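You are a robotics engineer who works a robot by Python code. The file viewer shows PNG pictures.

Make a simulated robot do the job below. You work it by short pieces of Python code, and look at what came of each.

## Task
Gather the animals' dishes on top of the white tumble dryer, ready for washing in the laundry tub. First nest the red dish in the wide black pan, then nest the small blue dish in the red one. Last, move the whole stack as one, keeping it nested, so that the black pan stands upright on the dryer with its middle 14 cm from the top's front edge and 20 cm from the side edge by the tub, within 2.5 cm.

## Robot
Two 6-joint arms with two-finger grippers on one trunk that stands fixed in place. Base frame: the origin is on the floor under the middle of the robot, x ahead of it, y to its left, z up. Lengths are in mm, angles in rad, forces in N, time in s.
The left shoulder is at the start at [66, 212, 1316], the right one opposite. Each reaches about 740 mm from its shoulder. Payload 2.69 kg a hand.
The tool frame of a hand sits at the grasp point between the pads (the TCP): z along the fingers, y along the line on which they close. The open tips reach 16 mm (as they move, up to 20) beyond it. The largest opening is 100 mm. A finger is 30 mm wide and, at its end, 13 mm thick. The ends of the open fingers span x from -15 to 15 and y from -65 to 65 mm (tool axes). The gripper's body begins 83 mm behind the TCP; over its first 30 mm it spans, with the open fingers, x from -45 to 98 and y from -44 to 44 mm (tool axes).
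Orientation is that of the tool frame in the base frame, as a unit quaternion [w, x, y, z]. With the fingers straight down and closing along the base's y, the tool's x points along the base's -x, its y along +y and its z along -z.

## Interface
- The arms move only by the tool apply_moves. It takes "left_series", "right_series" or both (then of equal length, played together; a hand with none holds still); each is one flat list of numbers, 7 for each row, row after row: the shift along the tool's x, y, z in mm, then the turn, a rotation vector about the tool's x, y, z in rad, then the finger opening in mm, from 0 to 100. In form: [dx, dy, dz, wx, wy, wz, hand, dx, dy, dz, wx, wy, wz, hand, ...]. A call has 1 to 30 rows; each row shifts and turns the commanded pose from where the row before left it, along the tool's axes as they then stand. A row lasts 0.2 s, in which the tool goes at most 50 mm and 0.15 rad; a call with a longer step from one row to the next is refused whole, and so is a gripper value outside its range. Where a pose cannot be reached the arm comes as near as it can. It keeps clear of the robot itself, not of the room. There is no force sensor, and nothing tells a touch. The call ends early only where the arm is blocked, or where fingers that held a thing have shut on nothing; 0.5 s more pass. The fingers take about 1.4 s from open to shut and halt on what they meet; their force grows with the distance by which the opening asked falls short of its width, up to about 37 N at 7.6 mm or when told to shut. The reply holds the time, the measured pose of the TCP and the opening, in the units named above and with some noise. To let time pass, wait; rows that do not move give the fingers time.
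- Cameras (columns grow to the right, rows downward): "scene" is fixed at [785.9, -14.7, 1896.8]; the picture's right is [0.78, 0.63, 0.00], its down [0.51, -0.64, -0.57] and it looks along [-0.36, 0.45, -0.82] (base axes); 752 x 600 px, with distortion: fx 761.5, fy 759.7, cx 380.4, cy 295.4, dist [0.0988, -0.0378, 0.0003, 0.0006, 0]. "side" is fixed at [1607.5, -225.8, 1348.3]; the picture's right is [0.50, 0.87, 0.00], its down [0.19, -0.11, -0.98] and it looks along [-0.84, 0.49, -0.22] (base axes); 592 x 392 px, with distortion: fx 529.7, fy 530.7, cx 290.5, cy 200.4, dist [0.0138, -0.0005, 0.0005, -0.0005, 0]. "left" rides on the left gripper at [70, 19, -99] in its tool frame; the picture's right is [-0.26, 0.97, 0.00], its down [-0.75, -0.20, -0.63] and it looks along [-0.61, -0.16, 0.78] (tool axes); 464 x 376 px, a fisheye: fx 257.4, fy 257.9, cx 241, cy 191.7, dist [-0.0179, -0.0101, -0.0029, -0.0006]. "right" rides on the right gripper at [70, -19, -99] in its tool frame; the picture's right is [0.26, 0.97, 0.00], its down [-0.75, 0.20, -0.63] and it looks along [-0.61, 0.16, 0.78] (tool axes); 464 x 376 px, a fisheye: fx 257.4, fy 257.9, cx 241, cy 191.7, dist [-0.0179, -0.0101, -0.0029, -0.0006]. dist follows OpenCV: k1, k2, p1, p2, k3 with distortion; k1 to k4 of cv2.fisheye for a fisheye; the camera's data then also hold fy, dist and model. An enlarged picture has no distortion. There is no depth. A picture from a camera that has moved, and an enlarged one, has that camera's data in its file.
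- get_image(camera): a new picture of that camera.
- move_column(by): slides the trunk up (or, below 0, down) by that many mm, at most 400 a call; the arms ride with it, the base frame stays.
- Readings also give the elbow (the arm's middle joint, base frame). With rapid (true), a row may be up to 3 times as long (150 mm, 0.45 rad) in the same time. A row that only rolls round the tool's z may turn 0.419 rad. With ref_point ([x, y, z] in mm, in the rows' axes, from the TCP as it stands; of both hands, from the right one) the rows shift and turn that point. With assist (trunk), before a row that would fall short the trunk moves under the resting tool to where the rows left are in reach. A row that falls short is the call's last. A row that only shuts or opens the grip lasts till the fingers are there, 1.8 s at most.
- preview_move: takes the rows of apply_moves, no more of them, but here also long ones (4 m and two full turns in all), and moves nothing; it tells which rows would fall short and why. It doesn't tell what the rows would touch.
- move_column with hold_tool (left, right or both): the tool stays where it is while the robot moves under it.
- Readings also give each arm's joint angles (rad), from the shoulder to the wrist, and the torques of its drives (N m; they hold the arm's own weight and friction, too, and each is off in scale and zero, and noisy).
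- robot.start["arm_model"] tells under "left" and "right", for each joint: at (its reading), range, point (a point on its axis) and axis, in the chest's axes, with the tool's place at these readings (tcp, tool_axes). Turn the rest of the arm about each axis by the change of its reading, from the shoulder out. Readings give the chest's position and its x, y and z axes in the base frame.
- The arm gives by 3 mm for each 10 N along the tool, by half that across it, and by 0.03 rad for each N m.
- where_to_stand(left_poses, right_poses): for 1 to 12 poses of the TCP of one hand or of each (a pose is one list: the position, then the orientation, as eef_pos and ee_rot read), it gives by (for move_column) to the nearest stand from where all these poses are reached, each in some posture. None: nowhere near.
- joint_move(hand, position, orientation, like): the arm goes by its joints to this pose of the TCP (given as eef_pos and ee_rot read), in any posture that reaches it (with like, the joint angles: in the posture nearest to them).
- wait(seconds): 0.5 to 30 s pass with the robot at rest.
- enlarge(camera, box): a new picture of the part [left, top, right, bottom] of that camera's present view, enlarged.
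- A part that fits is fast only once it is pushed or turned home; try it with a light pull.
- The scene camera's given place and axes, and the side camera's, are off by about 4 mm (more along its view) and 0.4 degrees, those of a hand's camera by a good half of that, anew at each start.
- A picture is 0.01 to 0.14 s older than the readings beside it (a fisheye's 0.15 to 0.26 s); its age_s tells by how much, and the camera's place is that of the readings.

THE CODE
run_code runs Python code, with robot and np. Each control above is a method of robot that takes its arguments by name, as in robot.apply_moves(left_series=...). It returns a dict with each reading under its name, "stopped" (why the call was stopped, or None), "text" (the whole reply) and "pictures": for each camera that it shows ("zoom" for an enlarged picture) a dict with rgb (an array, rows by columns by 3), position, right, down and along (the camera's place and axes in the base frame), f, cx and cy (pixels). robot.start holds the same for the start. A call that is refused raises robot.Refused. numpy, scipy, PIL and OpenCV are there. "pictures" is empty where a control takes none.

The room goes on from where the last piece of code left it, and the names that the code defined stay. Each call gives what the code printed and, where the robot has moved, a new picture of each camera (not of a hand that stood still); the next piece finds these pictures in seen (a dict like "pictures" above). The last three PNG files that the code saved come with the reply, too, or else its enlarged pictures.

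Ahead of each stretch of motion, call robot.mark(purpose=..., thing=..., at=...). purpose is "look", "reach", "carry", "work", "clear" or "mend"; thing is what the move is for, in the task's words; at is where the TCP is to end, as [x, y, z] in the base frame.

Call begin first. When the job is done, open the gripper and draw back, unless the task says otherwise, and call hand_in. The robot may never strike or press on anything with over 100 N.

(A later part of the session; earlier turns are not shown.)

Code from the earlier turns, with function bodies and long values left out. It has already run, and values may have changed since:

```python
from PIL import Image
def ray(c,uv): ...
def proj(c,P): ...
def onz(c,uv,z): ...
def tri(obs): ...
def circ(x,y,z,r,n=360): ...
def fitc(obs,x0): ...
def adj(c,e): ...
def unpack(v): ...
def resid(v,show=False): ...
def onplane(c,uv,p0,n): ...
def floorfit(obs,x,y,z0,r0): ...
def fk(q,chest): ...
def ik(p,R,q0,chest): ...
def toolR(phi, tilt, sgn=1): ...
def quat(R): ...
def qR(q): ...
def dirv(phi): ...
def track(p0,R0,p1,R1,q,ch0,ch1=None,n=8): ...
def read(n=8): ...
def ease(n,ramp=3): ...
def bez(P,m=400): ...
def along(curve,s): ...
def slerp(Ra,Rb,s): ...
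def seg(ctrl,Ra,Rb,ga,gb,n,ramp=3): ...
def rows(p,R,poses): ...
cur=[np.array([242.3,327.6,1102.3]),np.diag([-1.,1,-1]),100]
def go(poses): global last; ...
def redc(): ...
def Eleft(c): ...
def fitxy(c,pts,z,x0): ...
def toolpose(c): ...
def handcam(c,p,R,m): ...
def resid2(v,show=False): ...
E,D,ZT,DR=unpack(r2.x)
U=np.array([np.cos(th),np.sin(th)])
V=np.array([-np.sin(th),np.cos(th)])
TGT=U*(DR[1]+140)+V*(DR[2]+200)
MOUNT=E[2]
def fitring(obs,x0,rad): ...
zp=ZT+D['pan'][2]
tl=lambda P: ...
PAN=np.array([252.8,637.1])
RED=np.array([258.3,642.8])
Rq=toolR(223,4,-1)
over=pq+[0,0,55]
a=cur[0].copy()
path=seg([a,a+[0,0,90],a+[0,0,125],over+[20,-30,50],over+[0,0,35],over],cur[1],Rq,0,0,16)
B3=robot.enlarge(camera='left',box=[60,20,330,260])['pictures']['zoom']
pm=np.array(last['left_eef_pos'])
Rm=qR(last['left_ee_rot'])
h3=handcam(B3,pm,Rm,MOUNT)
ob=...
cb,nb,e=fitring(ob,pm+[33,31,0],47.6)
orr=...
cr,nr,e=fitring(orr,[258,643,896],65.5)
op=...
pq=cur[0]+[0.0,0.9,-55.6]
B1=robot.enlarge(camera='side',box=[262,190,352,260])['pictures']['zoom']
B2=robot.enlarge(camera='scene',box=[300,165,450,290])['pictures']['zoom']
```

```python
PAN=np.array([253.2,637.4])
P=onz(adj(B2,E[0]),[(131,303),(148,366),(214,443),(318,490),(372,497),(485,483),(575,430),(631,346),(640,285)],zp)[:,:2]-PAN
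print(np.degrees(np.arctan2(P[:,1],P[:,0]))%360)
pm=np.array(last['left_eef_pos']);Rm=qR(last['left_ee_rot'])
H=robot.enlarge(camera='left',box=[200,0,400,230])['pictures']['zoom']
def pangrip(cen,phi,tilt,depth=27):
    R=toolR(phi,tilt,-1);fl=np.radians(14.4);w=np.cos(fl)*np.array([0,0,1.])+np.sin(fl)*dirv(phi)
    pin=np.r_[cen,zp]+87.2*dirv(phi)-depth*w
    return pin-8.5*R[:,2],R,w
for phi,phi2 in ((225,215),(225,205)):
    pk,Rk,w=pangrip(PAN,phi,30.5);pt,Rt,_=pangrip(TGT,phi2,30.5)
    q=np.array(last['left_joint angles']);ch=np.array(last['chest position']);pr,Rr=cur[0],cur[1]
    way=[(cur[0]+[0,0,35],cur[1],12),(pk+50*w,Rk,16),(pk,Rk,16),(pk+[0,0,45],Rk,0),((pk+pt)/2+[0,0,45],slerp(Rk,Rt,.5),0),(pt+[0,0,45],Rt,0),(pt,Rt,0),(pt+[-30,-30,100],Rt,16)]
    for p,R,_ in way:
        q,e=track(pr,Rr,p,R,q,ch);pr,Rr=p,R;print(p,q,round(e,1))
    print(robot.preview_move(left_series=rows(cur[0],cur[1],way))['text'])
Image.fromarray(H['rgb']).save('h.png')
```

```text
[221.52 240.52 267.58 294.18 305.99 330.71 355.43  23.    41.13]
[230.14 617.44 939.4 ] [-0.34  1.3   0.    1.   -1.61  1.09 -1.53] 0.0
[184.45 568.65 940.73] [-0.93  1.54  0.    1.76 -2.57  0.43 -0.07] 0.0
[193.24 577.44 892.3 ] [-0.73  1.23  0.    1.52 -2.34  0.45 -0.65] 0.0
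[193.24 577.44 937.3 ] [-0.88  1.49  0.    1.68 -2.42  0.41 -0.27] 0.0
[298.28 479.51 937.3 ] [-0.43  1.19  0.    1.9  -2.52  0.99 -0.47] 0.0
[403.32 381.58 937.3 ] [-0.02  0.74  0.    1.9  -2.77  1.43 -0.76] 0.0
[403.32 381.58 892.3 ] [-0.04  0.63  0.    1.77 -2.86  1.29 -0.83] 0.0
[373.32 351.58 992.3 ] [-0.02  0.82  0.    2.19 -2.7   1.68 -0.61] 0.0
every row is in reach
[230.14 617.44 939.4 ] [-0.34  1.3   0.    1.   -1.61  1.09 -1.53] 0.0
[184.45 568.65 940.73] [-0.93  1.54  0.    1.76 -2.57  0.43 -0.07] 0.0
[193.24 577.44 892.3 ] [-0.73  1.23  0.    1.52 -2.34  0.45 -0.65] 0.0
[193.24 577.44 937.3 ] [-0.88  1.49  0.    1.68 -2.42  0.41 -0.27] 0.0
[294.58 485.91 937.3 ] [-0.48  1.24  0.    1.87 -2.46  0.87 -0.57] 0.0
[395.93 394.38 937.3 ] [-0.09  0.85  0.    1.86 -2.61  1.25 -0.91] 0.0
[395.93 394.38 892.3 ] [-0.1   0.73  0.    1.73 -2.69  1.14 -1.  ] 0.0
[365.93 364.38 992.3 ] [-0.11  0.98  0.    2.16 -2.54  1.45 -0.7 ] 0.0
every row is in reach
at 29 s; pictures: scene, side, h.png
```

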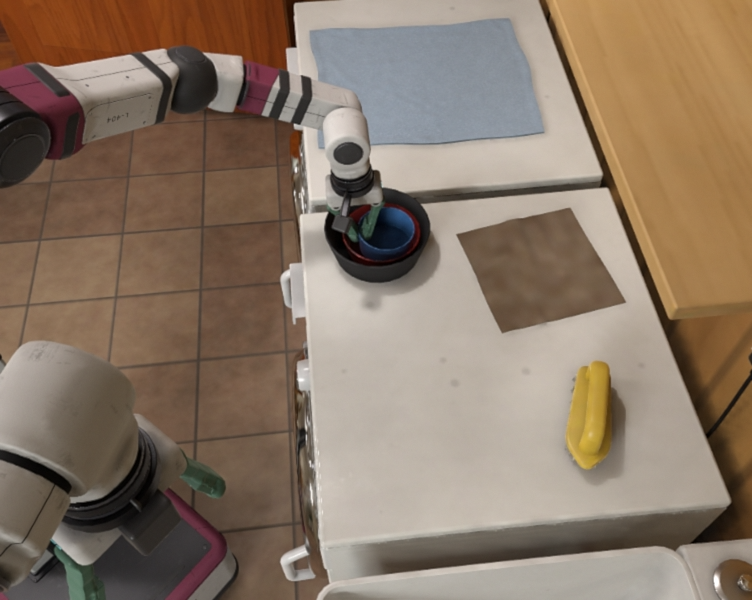

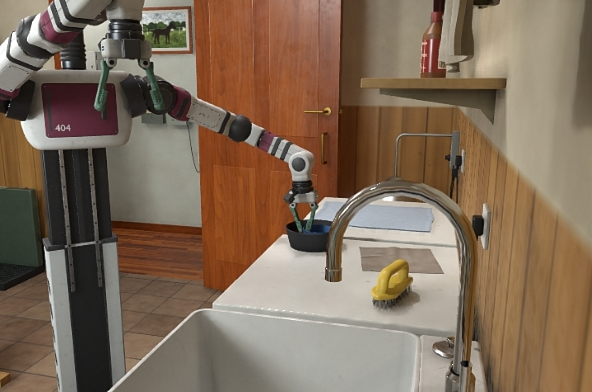

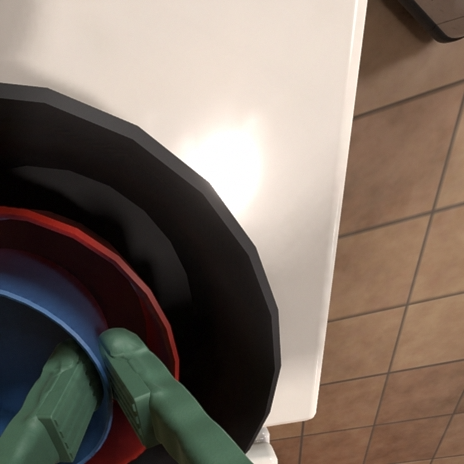

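```python
P=onz(handcam(H,pm,Rm,MOUNT),[(47,88),(135,125),(204,178),(253,242),(278,309),(281,368),(269,415)],zp)[:,:2]
az=np.degrees(np.arctan2(*(P-PAN).T[::-1]))%360;print(az,np.linalg.norm(P-PAN,axis=1))
d=np.diff(P,axis=0);nz=(np.degrees(np.arctan2(d[:,1],d[:,0]))+90)%360;print(nz,(az[1:]+az[:-1])/2)
fac=(az[1:]+az[:-1])/2;PHK=float(fac[np.argmin(abs(fac-223))]);print(PHK)
pk,Rk,wk=pangrip(PAN,PHK,30.5)
a=cur[0]+[0,0,-0.8];Ra=cur[1]
robot.mark(purpose='clear',thing='small blue dish',at=[float(x) for x in a-28*Ra[:,2]])
_=go([(cur[0],Ra,12)]+[(cur[0]-k*Ra[:,2],Ra,12) for k in (4,14,28)])
robot.mark(purpose='reach',thing='black pan',at=[float(x) for x in pk])
b=cur[0].copy();prek=pk+45*wk
path=seg([b,b+[-5,-5,25],prek+18*wk,prek],Ra,Rk,12,17,9,ramp=2.5)
path=[(p,R,17) for p,R,_ in path]
for p,_,g in path: print(p)
_=go(path)
B1=robot.enlarge(camera='side',box=[245,185,345,260])['pictures']['zoom']
B2=robot.enlarge(camera='scene',box=[280,165,440,295])['pictures']['zoom']
B3=robot.enlarge(camera='left',box=[100,30,340,260])['pictures']['zoom']
for i,c in enumerate((B1,B2,B3)): Image.fromarray(c['rgb']).save(f'b{i}.png')
```

```text
[286.23 274.11 262.28 249.76 236.46 223.18 210.4 ] [89.24 89.28 89.29 89.23 88.93 88.53 88.01]
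[280.3  268.21 255.84 242.29 228.72 215.28] [280.17 268.2  256.02 243.11 229.82 216.79]
216.7912807446673
time_s: 30.6
left_eef_pos: [229.2, 614.7, 931.9]
left_ee_rot: [-0.034, 0.915, -0.401, 0.015]
left_finger_gap: 11.9
left_joint angles: [-0.34, 1.278, 0.0, 1.002, -1.621, 1.077, -1.532]
left_joint torques: [2.76, 12.73, -0.17, 0.43, 0.84, 0.03, -0.06]
left_elbow: [36.6, 487.5, 1231.6]
right_eef_pos: [526.4, 27.9, 1311.6]
right_ee_rot: [-0.001, -0.001, 1.0, 0.0]
right_finger_gap: 99.8
right_joint angles: [1.941, 0.07, 0.0, 0.171, -2.728, 2.0, -2.73]
right_joint torques: [14.3, 7.71, -0.04, 4.46, 0.66, -0.01, -0.09]
right_elbow: [340.4, -102.1, 1444.0]
left joints allow a turn about the tool's z of: [1.396, -4.538]
trunk travel left (down, up): [-873.0, 67.0]
chest position: [-0.0, 0.6, 1315.2]
chest axes: [[1.0, 0.0, 0.0001], [0.0, 1.0, 0.0], [-0.0001, 0.0, 1.0]]
stopped None err [ 0.49 -1.41 -0.43] [ 2.96 -3.46 -5.78]
[227.88 615.36 935.26]
[224.16 612.47 941.2 ]
[216.27 606.81 946.69]
[207.34 600.61 949.36]
[198.1  594.31 950.  ]
[188.86 588.1  948.74]
[180.17 582.33 944.81]
[176.27 579.82 939.  ]
[176.33 579.91 935.89]
time_s: 32.9
left_eef_pos: [176.8, 580.1, 934.8]
left_ee_rot: [-0.234, 0.863, -0.432, 0.12]
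left_finger_gap: 16.9
left_joint angles: [-0.962, 1.457, 0.0, 1.574, -2.176, 0.194, -0.681]
left_joint torques: [-0.73, 7.94, -0.45, 0.3, 0.41, -0.23, -0.06]
left_elbow: [-26.3, 488.3, 1317.1]
right_eef_pos: [526.8, 28.2, 1311.5]
right_ee_rot: [-0.001, -0.001, 1.0, 0.0]
right_finger_gap: 99.8
right_joint angles: [1.939, 0.07, 0.0, 0.173, -2.726, 2.0, -2.73]
right_joint torques: [14.14, 6.76, 0.45, 3.88, 0.66, 0.03, 0.03]
right_elbow: [340.4, -102.1, 1444.0]
left joints allow a turn about the tool's z of: [2.443, -3.665]
trunk travel left (down, up): [-873.0, 67.0]
chest position: [0.3, 1.0, 1315.2]
chest axes: [[1.0, 0.0, -0.0002], [0.0, 1.0, -0.0003], [0.0002, 0.0003, 1.0]]
stopped None err [ 0.47  0.19 -1.09] [-4.13 -2.73 -0.9 ]
at 33 s; pictures: scene, left, side, b0.png, b1.png, b2.png
```

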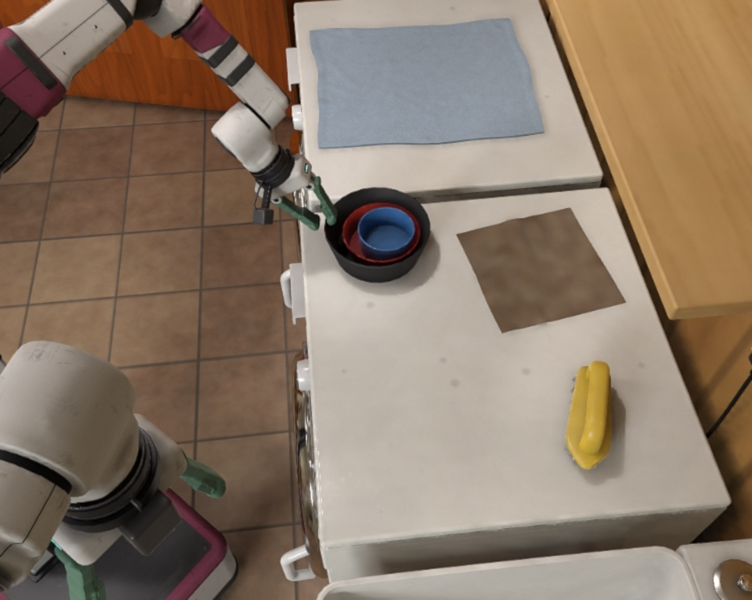

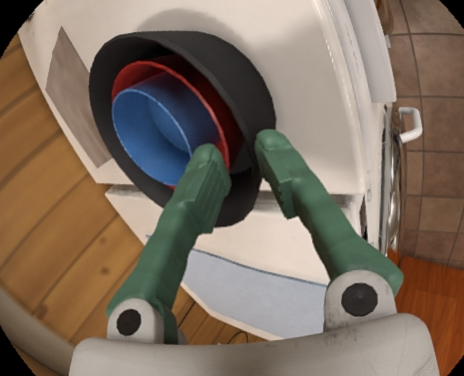

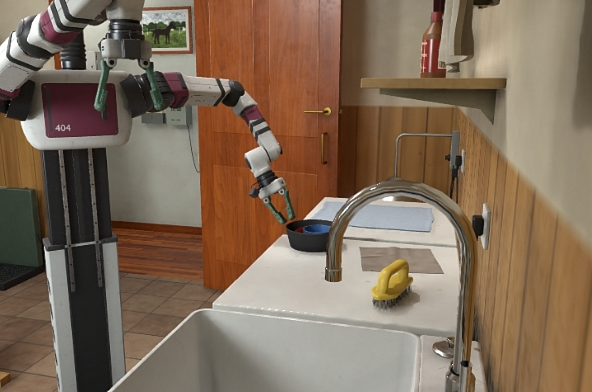

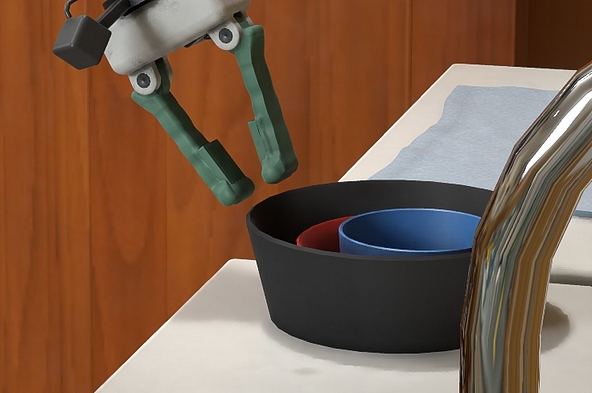

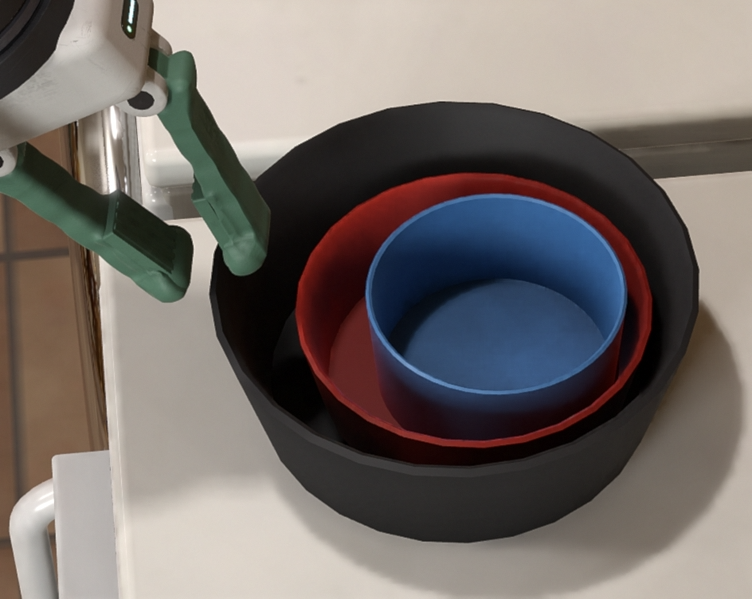

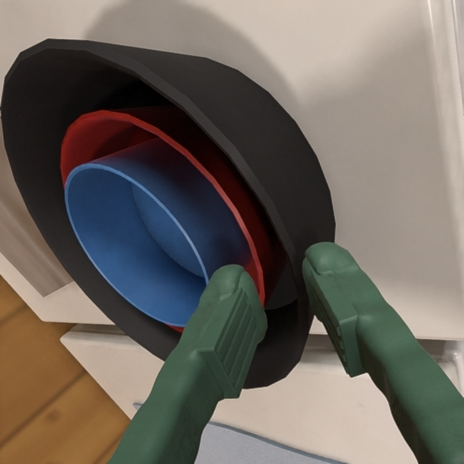

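```python
pm=np.array(last['left_eef_pos']);Rm=qR(last['left_ee_rot']);tl=lambda P:(P-pm)@Rm
h3=handcam(B3,pm,Rm,MOUNT);B1a=adj(B1,E[1]);B2a=adj(B2,E[0])
print('piv side',tl(onplane(B1a,[(143,80),(225,35)],pm+12.9*Rm[:,0],Rm[:,0])))
print('piv scene',tl(onplane(B2a,[(141,100)],pm+12.9*Rm[:,0],Rm[:,0])),tl(tri([(B1a,(225,35)),(B2a,(141,100))])[0]))
op=[(B2a,[(210,293),(226,353),(288,426),(389,471),(441,478),(549,464),(637,413),(691,332),(699,274),(670,202),(600,137),(497,104),(442,101),(336,124)]),
 (B1a,[(246,215),(270,197),(330,183),(400,180),(460,185),(290,246),(350,258),(420,258)]),
 (h3,[(0,110),(5,75),(21,52),(50,38),(40,235),(90,300),(150,353),(258,388),(285,377),(300,358)])]
cp,npn,e=fitring(op,[253,637,911],89.9);print(cp,npn*57.3,e,fitring(op[:2],[253,637,911],89.9))
print('red',fitxy(B2a,[(296,302),(315,244),(371,195),(450,174),(531,179),(604,211),(647,266),(651,335),(617,393),(550,437),(470,448),(390,430),(327,381)],896,[258,642,65]))
print('blue',fitxy(B2a,[(365,290),(400,225),(495,193),(590,224),(628,291),(590,364),(497,395),(400,359)],904.5,[258,642,47]))
# section through the grip
o=dirv(PHK)
sec=lambda P:np.c_[(P-np.r_[cp[:2],0])@o,P[:,2]]
def finger(g):
    d=(15.0-g/2)/86.7;pts=np.array([(21,-23),(17.3,4.4),(15,11.2),(16.5,15.5),(21.5,17.6),(28,16.5),(30.5,12.5),(33.8,-13),(38,-40)])-[31.85,-75.55]
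    return np.c_[pts[:,0]*np.cos(d)-pts[:,1]*np.sin(d),pts[:,1]*np.cos(d)+pts[:,0]*np.sin(d)]+[31.85,-75.55]
f=finger(17);pe=pm+(pk-cur[0])
for s in (-1,1):
    Q=sec(pe+np.c_[0*f[:,0],s*f[:,0],f[:,1]]@Rm.T)
    wall=(85.0 if s<0 else 89.3)-(911-Q[:,1])*0.257
    print(s,Q[:,1],s*(Q[:,0]-wall))
```

```text
piv side [[ 12.9   31.55 -75.26]
 [ 12.9  -32.37 -75.49]]
piv scene [[ 12.9  -33.01 -75.82]] [ 12.51 -32.45 -75.46]
[253.37 637.48 911.23] [-0.05 -0.11 57.3 ] 0.44559226728233325 (array([252.98, 637.87, 910.95]), array([0., 0., 1.]), np.float64(0.4514897345507954))
red (array([258.26, 643.75,  66.44]), np.float64(0.68))
blue (array([264.65, 648.08,  48.23]), np.float64(0.33))
-1 [920.53 894.31 887.2  884.   884.32 888.18 892.87 917.21 943.29] [ 5.53  7.57  6.68  9.1  14.59 20.93 22.62 20.58 19.14]
1 [903.19 882.8  878.52 874.14 869.56 866.75 868.61 887.68 907.46] [24.09 10.66  5.99  5.9   9.98 16.67 20.53 32.88 46.65]
at 33 s; pictures: none, as the robot has not moved
```

```python
PAN=cp[:2].copy()
pk2=pk+2.3*dirv(PHK)+[0,0,0.5]
robot.mark(purpose='reach',thing='black pan',at=[float(x) for x in pk2])
_=go(seg([cur[0],pk2+30*wk,pk2],Rk,Rk,17,17,6)+[(pk2,Rk,0)])
gk=(np.array(last['left_eef_pos']),qR(last['left_ee_rot']))
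B1=robot.enlarge(camera='side',box=[245,185,345,260])['pictures']['zoom']
B2=robot.enlarge(camera='scene',box=[280,165,440,295])['pictures']['zoom']
for i,c in enumerate((B1,B2)): Image.fromarray(c['rgb']).save(f'b{i}.png')
```

```text
time_s: 35.4
left_eef_pos: [183.4, 585.1, 894.0]
left_ee_rot: [-0.234, 0.862, -0.434, 0.117]
left_finger_gap: 7.3
left_joint angles: [-0.78, 1.19, 0.0, 1.393, -1.897, 0.278, -1.262]
left_joint torques: [-1.76, 8.2, -0.33, 1.11, 0.48, 0.17, 0.19]
left_elbow: [-49.4, 467.0, 1248.4]
right_eef_pos: [526.1, 27.9, 1312.1]
right_ee_rot: [-0.001, -0.001, 1.0, 0.0]
right_finger_gap: 99.8
right_joint angles: [1.941, 0.07, 0.0, 0.169, -2.726, 1.998, -2.73]
right_joint torques: [14.76, 6.97, 0.01, 4.03, 0.74, -0.03, -0.02]
right_elbow: [340.4, -102.1, 1444.0]
left joints allow a turn about the tool's z of: [1.745, -4.363]
trunk travel left (down, up): [-873.0, 67.0]
chest position: [0.9, -0.3, 1316.2]
chest axes: [[1.0, -0.0003, -0.0007], [0.0003, 1.0, -0.0002], [0.0007, 0.0002, 1.0]]
stopped None err [-0.05 -0.14  1.2 ] [-0.6   3.15 -3.81]
at 35 s; pictures: scene, left, side, b0.png, b1.png
```

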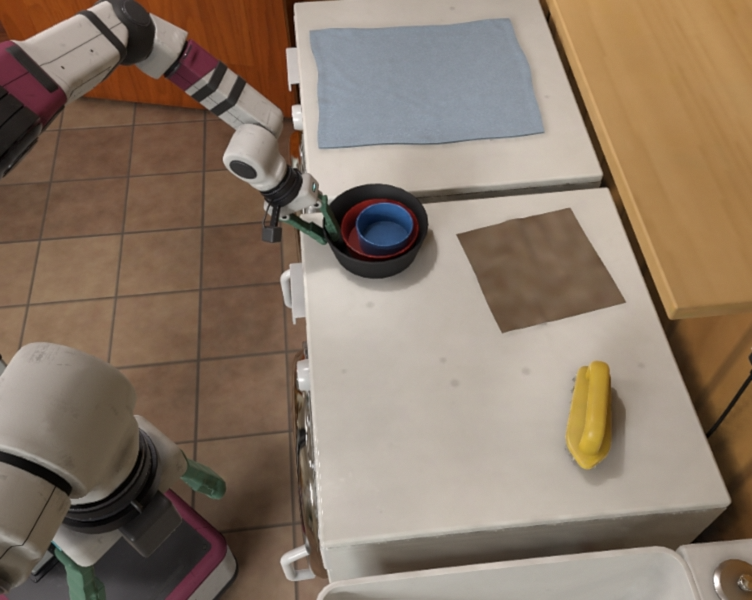

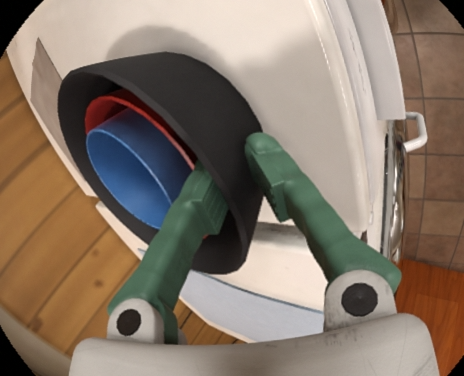

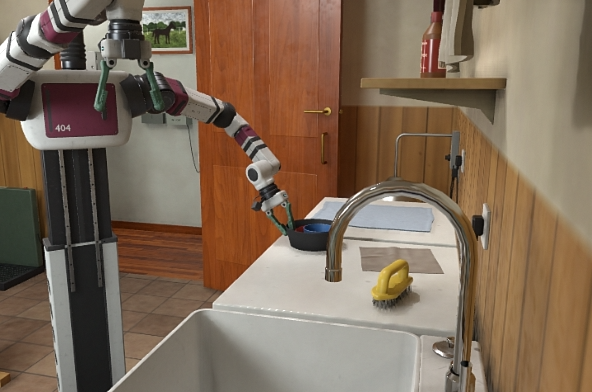

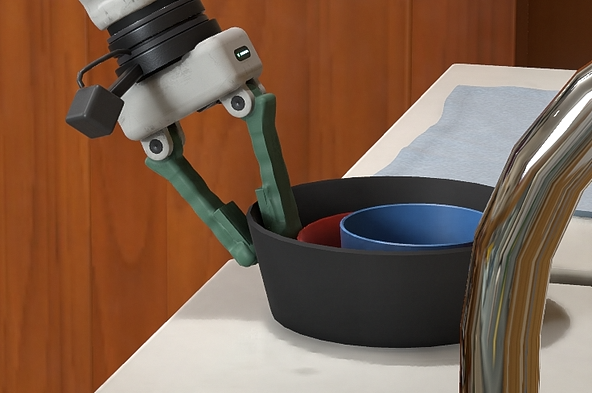

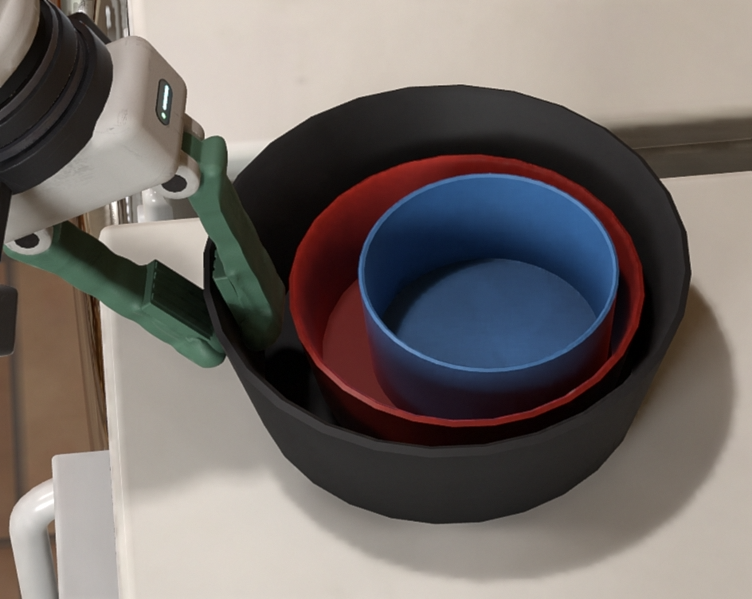

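```python
pt,Rt,wt=pangrip(TGT,205,30.5)
robot.mark(purpose='carry',thing='whole stack in the black pan',at=[float(x) for x in pt])
a=cur[0].copy()
_=go(seg([a,a+[0,0,28],a+[6,-5,38]],Rk,Rk,0,0,7))
B1=robot.enlarge(camera='side',box=[245,180,345,260])['pictures']['zoom']
B2=robot.enlarge(camera='scene',box=[280,155,440,285])['pictures']['zoom']
for i,c in enumerate((B1,B2)): Image.fromarray(c['rgb']).save(f'b{i}.png')
```

```text
time_s: 38.2
left_eef_pos: [189.8, 579.4, 931.4]
left_ee_rot: [-0.235, 0.863, -0.432, 0.118]
left_finger_gap: 7.3
left_joint angles: [-0.901, 1.424, 0.0, 1.56, -2.122, 0.246, -0.771]
left_joint torques: [0.11, 9.25, -0.24, 0.16, 0.31, -0.81, -0.01]
left_elbow: [-25.1, 489.0, 1307.0]
right_eef_pos: [526.9, 28.4, 1311.5]
right_ee_rot: [-0.001, -0.001, 1.0, -0.001]
right_finger_gap: 99.8
right_joint angles: [1.941, 0.07, 0.0, 0.168, -2.726, 1.998, -2.731]
right_joint torques: [13.59, 6.81, 0.09, 4.73, 0.62, 0.08, 0.01]
right_elbow: [340.2, -104.9, 1443.8]
left joints allow a turn about the tool's z of: [2.269, -3.84]
trunk travel left (down, up): [-873.0, 67.0]
chest position: [0.2, 1.7, 1315.9]
chest axes: [[1.0, 0.0, -0.0004], [0.0, 1.0, -0.001], [0.0004, 0.001, 1.0]]
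stopped None err [ 0.35 -0.84  0.6 ] [-0.68 -0.14  0.27]
at 38 s; pictures: scene, left, side, b0.png, b1.png
```

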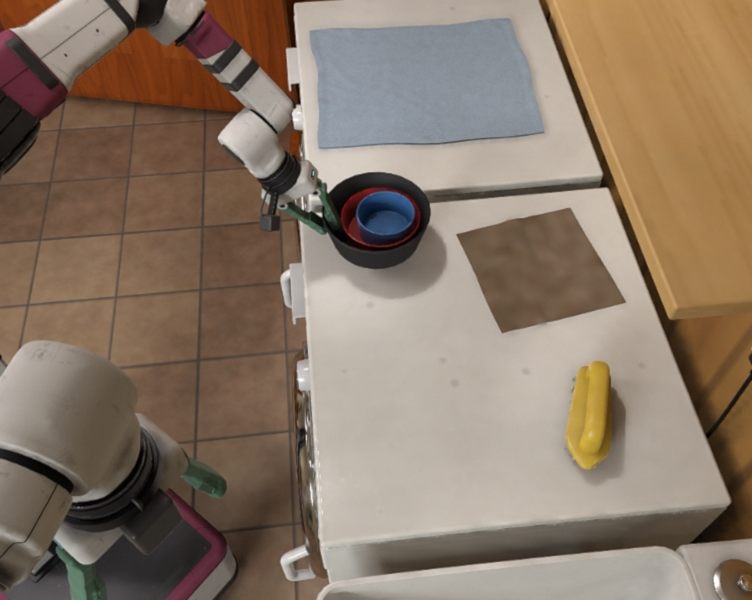

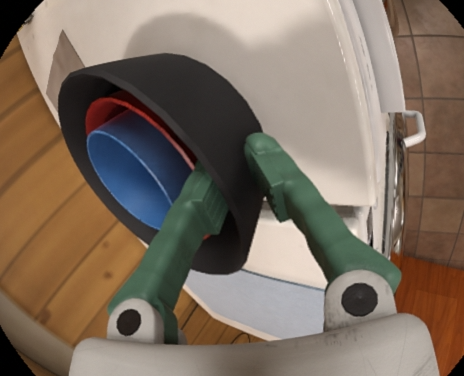

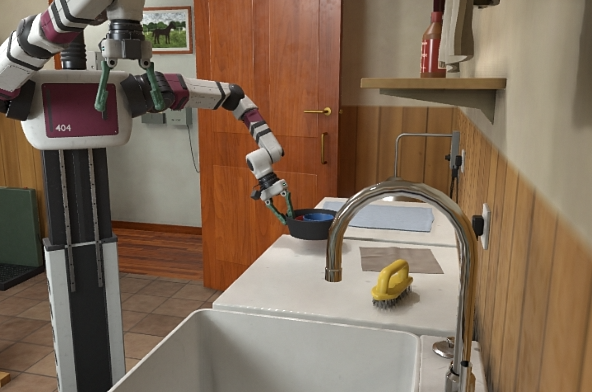

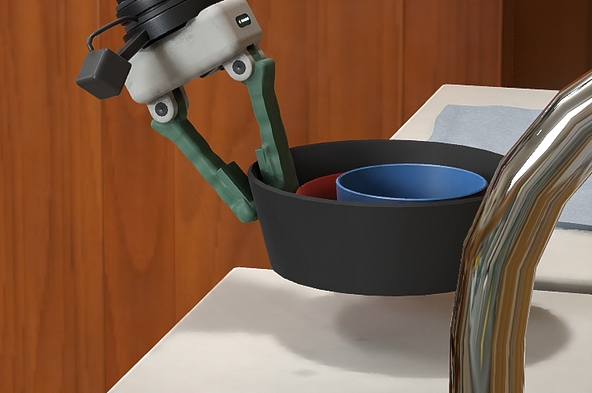

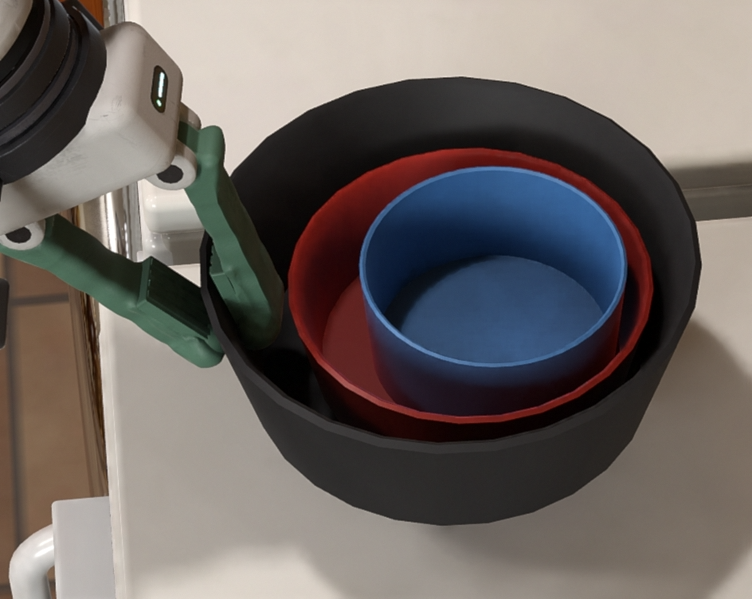

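```python
pm=np.array(last['left_eef_pos']);Rm=qR(last['left_ee_rot'])
B1a=adj(B1,E[1]);B2a=adj(B2,E[0])
op=[(B2a,[(200,288),(220,348),(290,419),(396,455),(451,457),(565,438),(652,381),(696,298),(701,262),(684,196),(615,121),(517,82),(461,76),(355,93)]),
 (B1a,[(248,168),(300,146),(380,139),(450,143),(290,196),(350,206),(420,207)])]
cp,npn,e=fitring(op,[255,637,948],89.9);print(cp,npn*57.3,e)
bt=(cp-60.9*npn-pm)@Rm;nt=npn@Rm
Rt=toolR(205,30.5,-1)
goal=np.r_[TGT-1.5*V,ZT]
pt=goal-Rt@bt;print(pt,Rt@nt*57.3,pk2)
assert e<1.5 and abs(pt[2]-pk2[2])<4
pt[2]=pk2[2]+0.6
a=cur[0].copy();hov=pt+[0,0,7]
path=seg([a,a+[30,-28,10],hov+[-30,28,45],hov+[0,0,45],hov+[0,0,25],hov],cur[1],Rt,0,0,24,ramp=5)
path=[(p,slerp(cur[1],Rt,min(1,s*1.1)),0) for (p,_,_),s in zip(path,ease(24,5))]+[(pt+[0,0,k],Rt,0) for k in (4.3,1.8,0)]
pv=robot.preview_move(left_series=rows(cur[0],cur[1],path))['text'];print(pv)
assert 'every row' in pv
robot.mark(purpose='carry',thing='whole stack in the black pan',at=[float(x) for x in pt])
_=go(path)
B1=robot.enlarge(camera='side',box=[235,215,355,305])['pictures']['zoom']
B2=robot.enlarge(camera='scene',box=[300,300,490,460])['pictures']['zoom']
for i,c in enumerate((B1,B2)): Image.fromarray(c['rgb']).save(f'b{i}.png')
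```

```text
[252.35 636.34 948.8 ] [-0.31 -0.5  57.3 ] 0.4520947296343304
[400.53 385.73 893.7 ] [-0.41 -0.47 57.3 ] [183.45 585.24 892.8 ]
every row is in reach
time_s: 43.7
left_eef_pos: [401.7, 385.6, 894.6]
left_ee_rot: [-0.224, 0.813, -0.518, 0.142]
left_finger_gap: 7.3
left_joint angles: [-0.084, 0.705, 0.0, 1.742, -2.717, 1.159, -0.997]
left_joint torques: [5.35, 8.39, -0.51, 4.19, 0.38, -0.76, -0.04]
left_elbow: [74.7, 400.4, 1097.0]
right_eef_pos: [526.4, 27.5, 1311.3]
right_ee_rot: [-0.001, -0.001, 1.0, 0.0]
right_finger_gap: 99.8
right_joint angles: [1.939, 0.07, 0.0, 0.171, -2.728, 2.0, -2.73]
right_joint torques: [13.74, 6.52, -0.17, 4.29, 0.69, 0.11, -0.04]
right_elbow: [338.5, -104.3, 1442.0]
left joints allow a turn about the tool's z of: [1.92, -4.014]
trunk travel left (down, up): [-873.0, 67.0]
chest position: [-0.1, 1.9, 1316.1]
chest axes: [[1.0, 0.0, -0.0004], [0.0, 1.0, -0.0004], [0.0004, 0.0004, 1.0]]
stopped None err [ 1.17 -0.13  1.2 ] [ 3.02 -3.7   0.21]
at 44 s; pictures: scene, left, side, b0.png, b1.png
```

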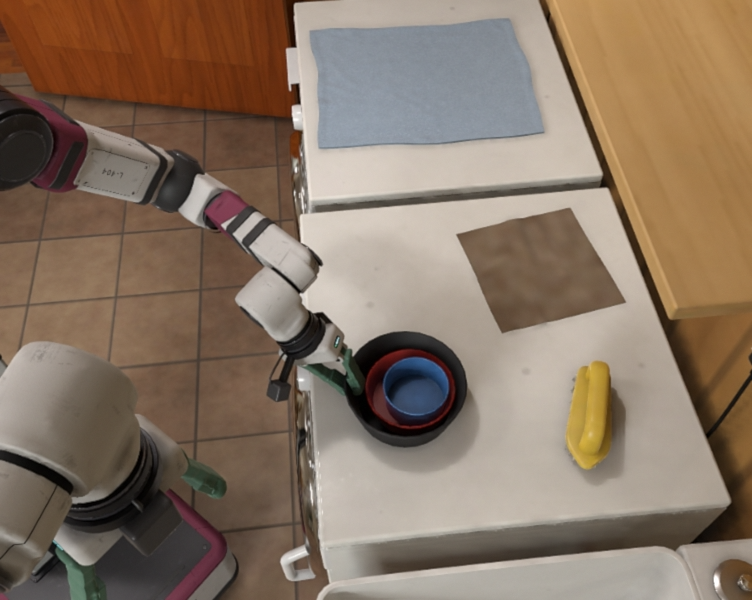

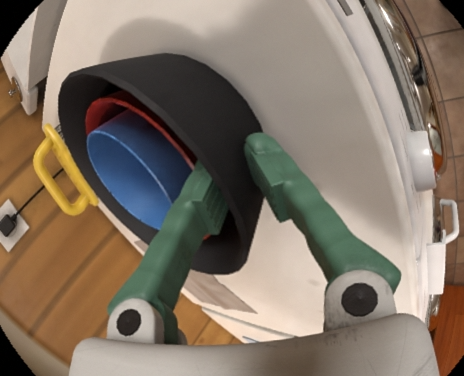

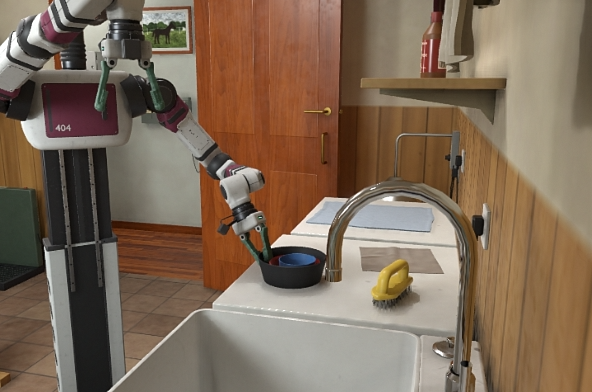

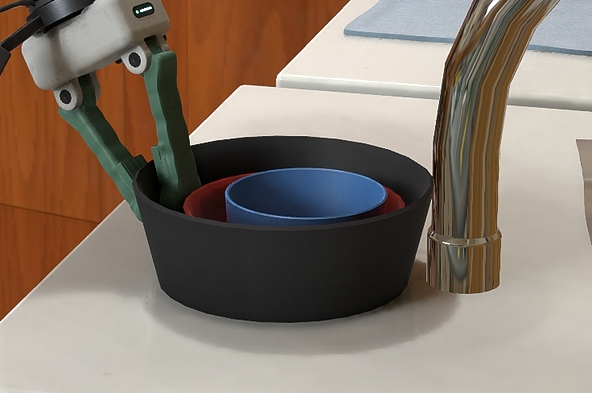

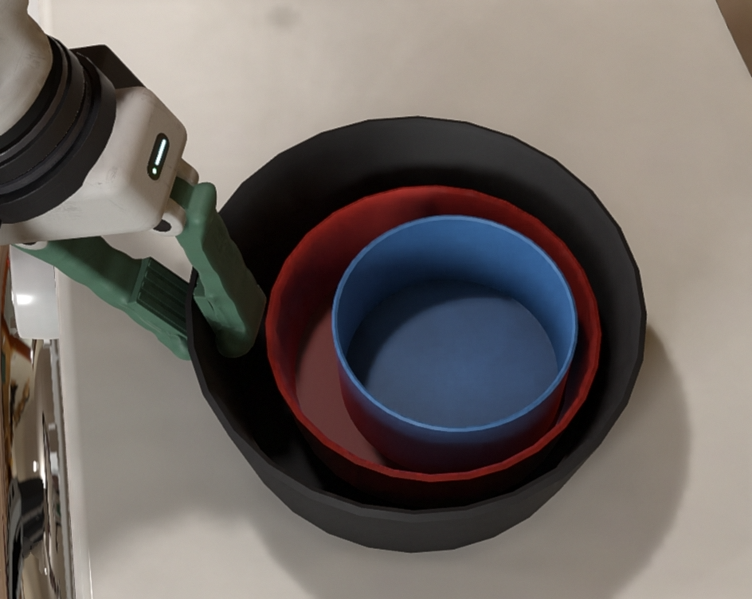

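```python
B1a=adj(B1,E[1]);B2a=adj(B2,E[0])
op=[(B2a,[(187,310),(202,395),(261,466),(358,506),(412,510),(467,506),(562,469),(626,400),(647,315),(640,271),(594,194),(515,138),(418,116),(318,134),(237,190)]),
 (B1a,[(132,183),(220,140),(285,135),(350,142),(410,160),(180,216),(280,230),(380,220)])]
cp,npn,e=fitring(op,[473,430,911],89.9);print(cp,npn*57.3,e)
df,ds=cp[:2]@U-DR[1],cp[:2]@V-DR[2];print('from front',df,'from tub side',ds)
assert abs(df-140)<8 and abs(ds-200)<8 and cp[2]<914
p1=cur[0]+[0,0,-1.5]
robot.mark(purpose='carry',thing='whole stack in the black pan',at=[float(x) for x in p1])
_=go([(p1,Rt,0)])
end=p1+60*dirv(205)+[0,0,150]
robot.mark(purpose='clear',thing='black pan',at=[float(x) for x in end])
path=[(p1,Rt,16)]+[(p1+k*wt,Rt,16) for k in (4,13,27,45)]
b=path[-1][0];w=np.array([22,26,26,21,13,6.]);s=np.cumsum(w)/w.sum()
path+=[(p,Rt,16+(80-16)*si) for p,si in zip(along(bez([b,b+55*wt,end]),s),s)]
pv=robot.preview_move(left_series=rows(cur[0],cur[1],path))['text'];print(pv)
assert 'every row' in pv
_=go(path)
B1=robot.enlarge(camera='side',box=[235,215,355,305])['pictures']['zoom']
B2=robot.enlarge(camera='scene',box=[300,300,490,460])['pictures']['zoom']
for i,c in enumerate((B1,B2)): Image.fromarray(c['rgb']).save(f'b{i}.png')
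```

```text
[471.61 432.38 910.9 ] [-0.72  1.16 57.28] 1.1139509346636907
from front 140.70903390965645 from tub side 202.3563770511641
time_s: 44.1
left_eef_pos: [401.5, 385.3, 894.3]
left_ee_rot: [-0.227, 0.812, -0.519, 0.142]
left_finger_gap: 7.3
left_joint angles: [-0.086, 0.702, 0.0, 1.744, -2.728, 1.159, -0.998]
left_joint torques: [4.24, 6.47, -0.32, 3.85, 0.97, -0.45, 0.02]
left_elbow: [70.0, 398.7, 1097.0]
right_eef_pos: [526.7, 26.6, 1312.1]
right_ee_rot: [-0.001, -0.001, 1.0, 0.0]
right_finger_gap: 99.8
right_joint angles: [1.939, 0.07, 0.0, 0.171, -2.728, 1.998, -2.73]
right_joint torques: [13.9, 6.49, -0.22, 3.8, 0.74, -0.07, -0.1]
right_elbow: [338.5, -104.3, 1442.0]
left joints allow a turn about the tool's z of: [1.92, -4.014]
trunk travel left (down, up): [-873.0, 67.0]
chest position: [-0.0, -0.2, 1316.5]
chest axes: [[1.0, -0.0001, -0.0001], [0.0001, 1.0, 0.0001], [0.0001, -0.0001, 1.0]]
stopped None err [ 0.97 -0.43  2.4 ] [ 8.63 -6.65 -1.6 ]
every row is in reach
time_s: 47.9
left_eef_pos: [346.9, 358.3, 1042.3]
left_ee_rot: [-0.224, 0.812, -0.519, 0.144]
left_finger_gap: 79.7
left_joint angles: [-0.089, 1.208, 0.0, 2.311, -2.374, 1.492, -0.492]
left_joint torques: [5.11, 7.99, -0.23, 2.11, 0.17, -0.15, -0.07]
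left_elbow: [81.6, 483.5, 1214.8]
right_eef_pos: [526.7, 26.9, 1312.0]
right_ee_rot: [-0.001, -0.001, 1.0, 0.0]
right_finger_gap: 99.8
right_joint angles: [1.939, 0.07, 0.0, 0.171, -2.728, 2.0, -2.73]
right_joint torques: [14.44, 7.43, 0.38, 3.84, 0.67, 0.06, 0.01]
right_elbow: [338.5, -104.3, 1442.0]
left joints allow a turn about the tool's z of: [2.443, -3.491]
trunk travel left (down, up): [-873.0, 67.0]
chest position: [0.1, 0.1, 1316.4]
chest axes: [[1.0, 0.0, -0.0002], [0.0, 1.0, -0.0001], [0.0002, 0.0001, 1.0]]
stopped None err [ 0.75 -2.08  0.4 ] [ 1.67 -6.8  -3.34]
at 48 s; pictures: scene, left, side, b0.png, b1.png
```

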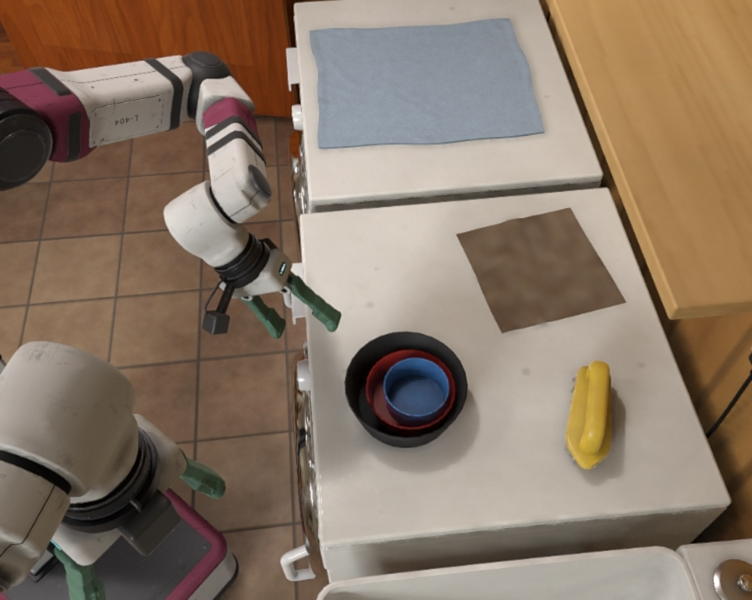

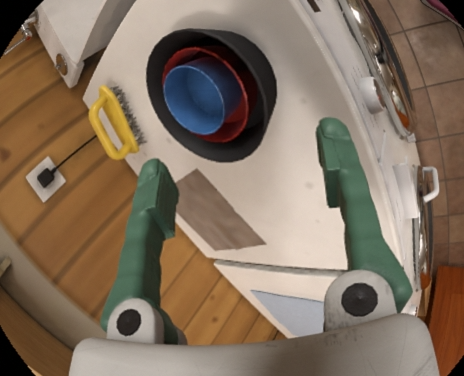

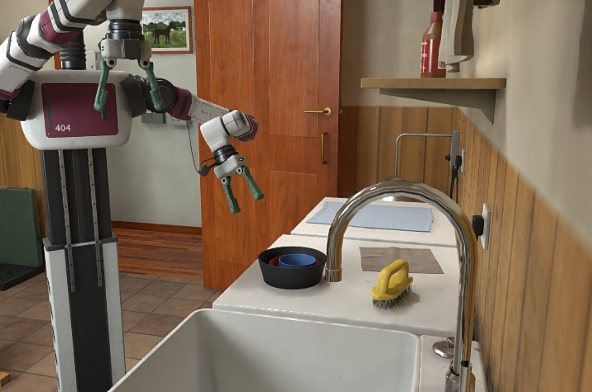

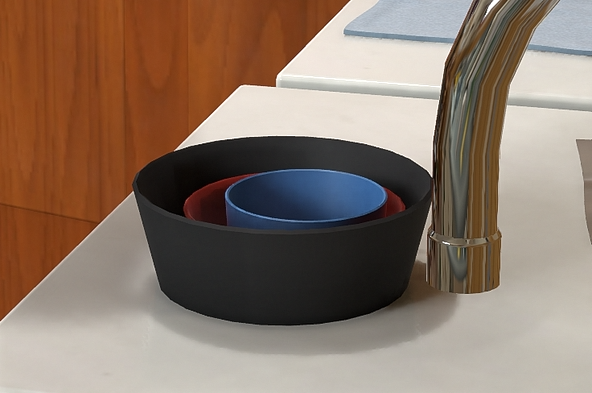

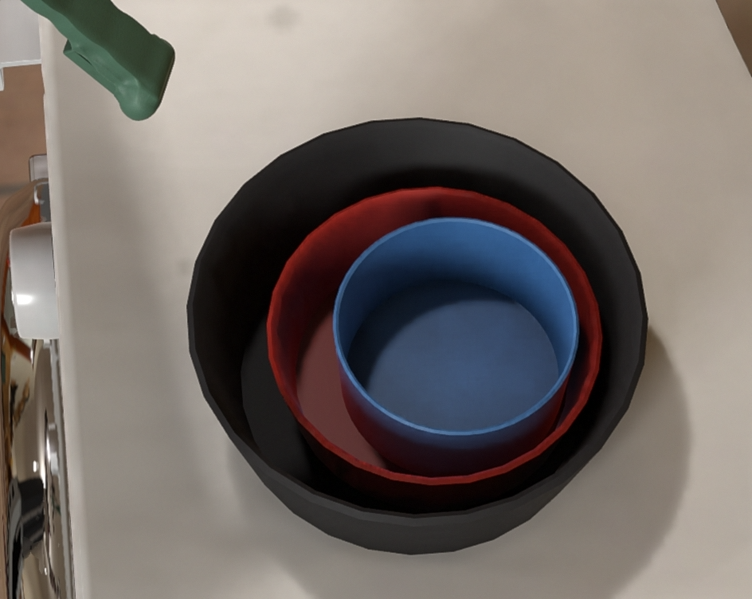

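```python
B1a=adj(B1,E[1]);B2a=adj(B2,E[0])
c,e=fitxy(B2a,[(187,310),(203,397),(262,471),(358,515),(412,519),(467,513),(563,473),(627,402),(648,316),(641,272),(595,195),(516,140),(419,118),(319,136),(238,191)],zp,[473,430,90])
print('pan',c,e,'front',c[:2]@U-DR[1],'side',c[:2]@V-DR[2])
print('front edge here',onz(B2a,[(42,60),(60,350),(76,590)],ZT-3)[:,:2]@U,DR[1])
print('blue',fitring([(B2a,[(333,325),(370,248),(453,217),(540,248),(579,328),(542,405),(455,436),(370,403)]),(B1a,[(224,195),(260,173),(305,169),(360,176),(388,195),(360,216),(305,224),(250,215)])],[480,440,904],47.6))
print('red',fitring([(B2a,[(266,332),(292,254),(360,201),(434,187),(510,203),(577,259),(602,335),(577,415),(510,469),(434,485),(358,468),(291,413)]),(B1a,[(183,207),(200,188),(240,175),(406,206),(392,191)])],[480,440,896],65.5))
```

```text
pan [473.46 430.86  89.03] 0.92 front 140.94180779594 side 199.97370614853475
front edge here [498.11 497.78 497.97] 498.4814219742051
blue (array([487.66, 438.14, 905.52]), array([ 0.01, -0.01,  1.  ]), np.float64(0.3837206433314793))
red (array([480.23, 434.18, 897.12]), array([ 0.01, -0.01,  1.  ]), np.float64(0.3593660809344483))
at 48 s; pictures: none, as the robot has not moved
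```

Request:
hand_in()

```text
Handed in.
```

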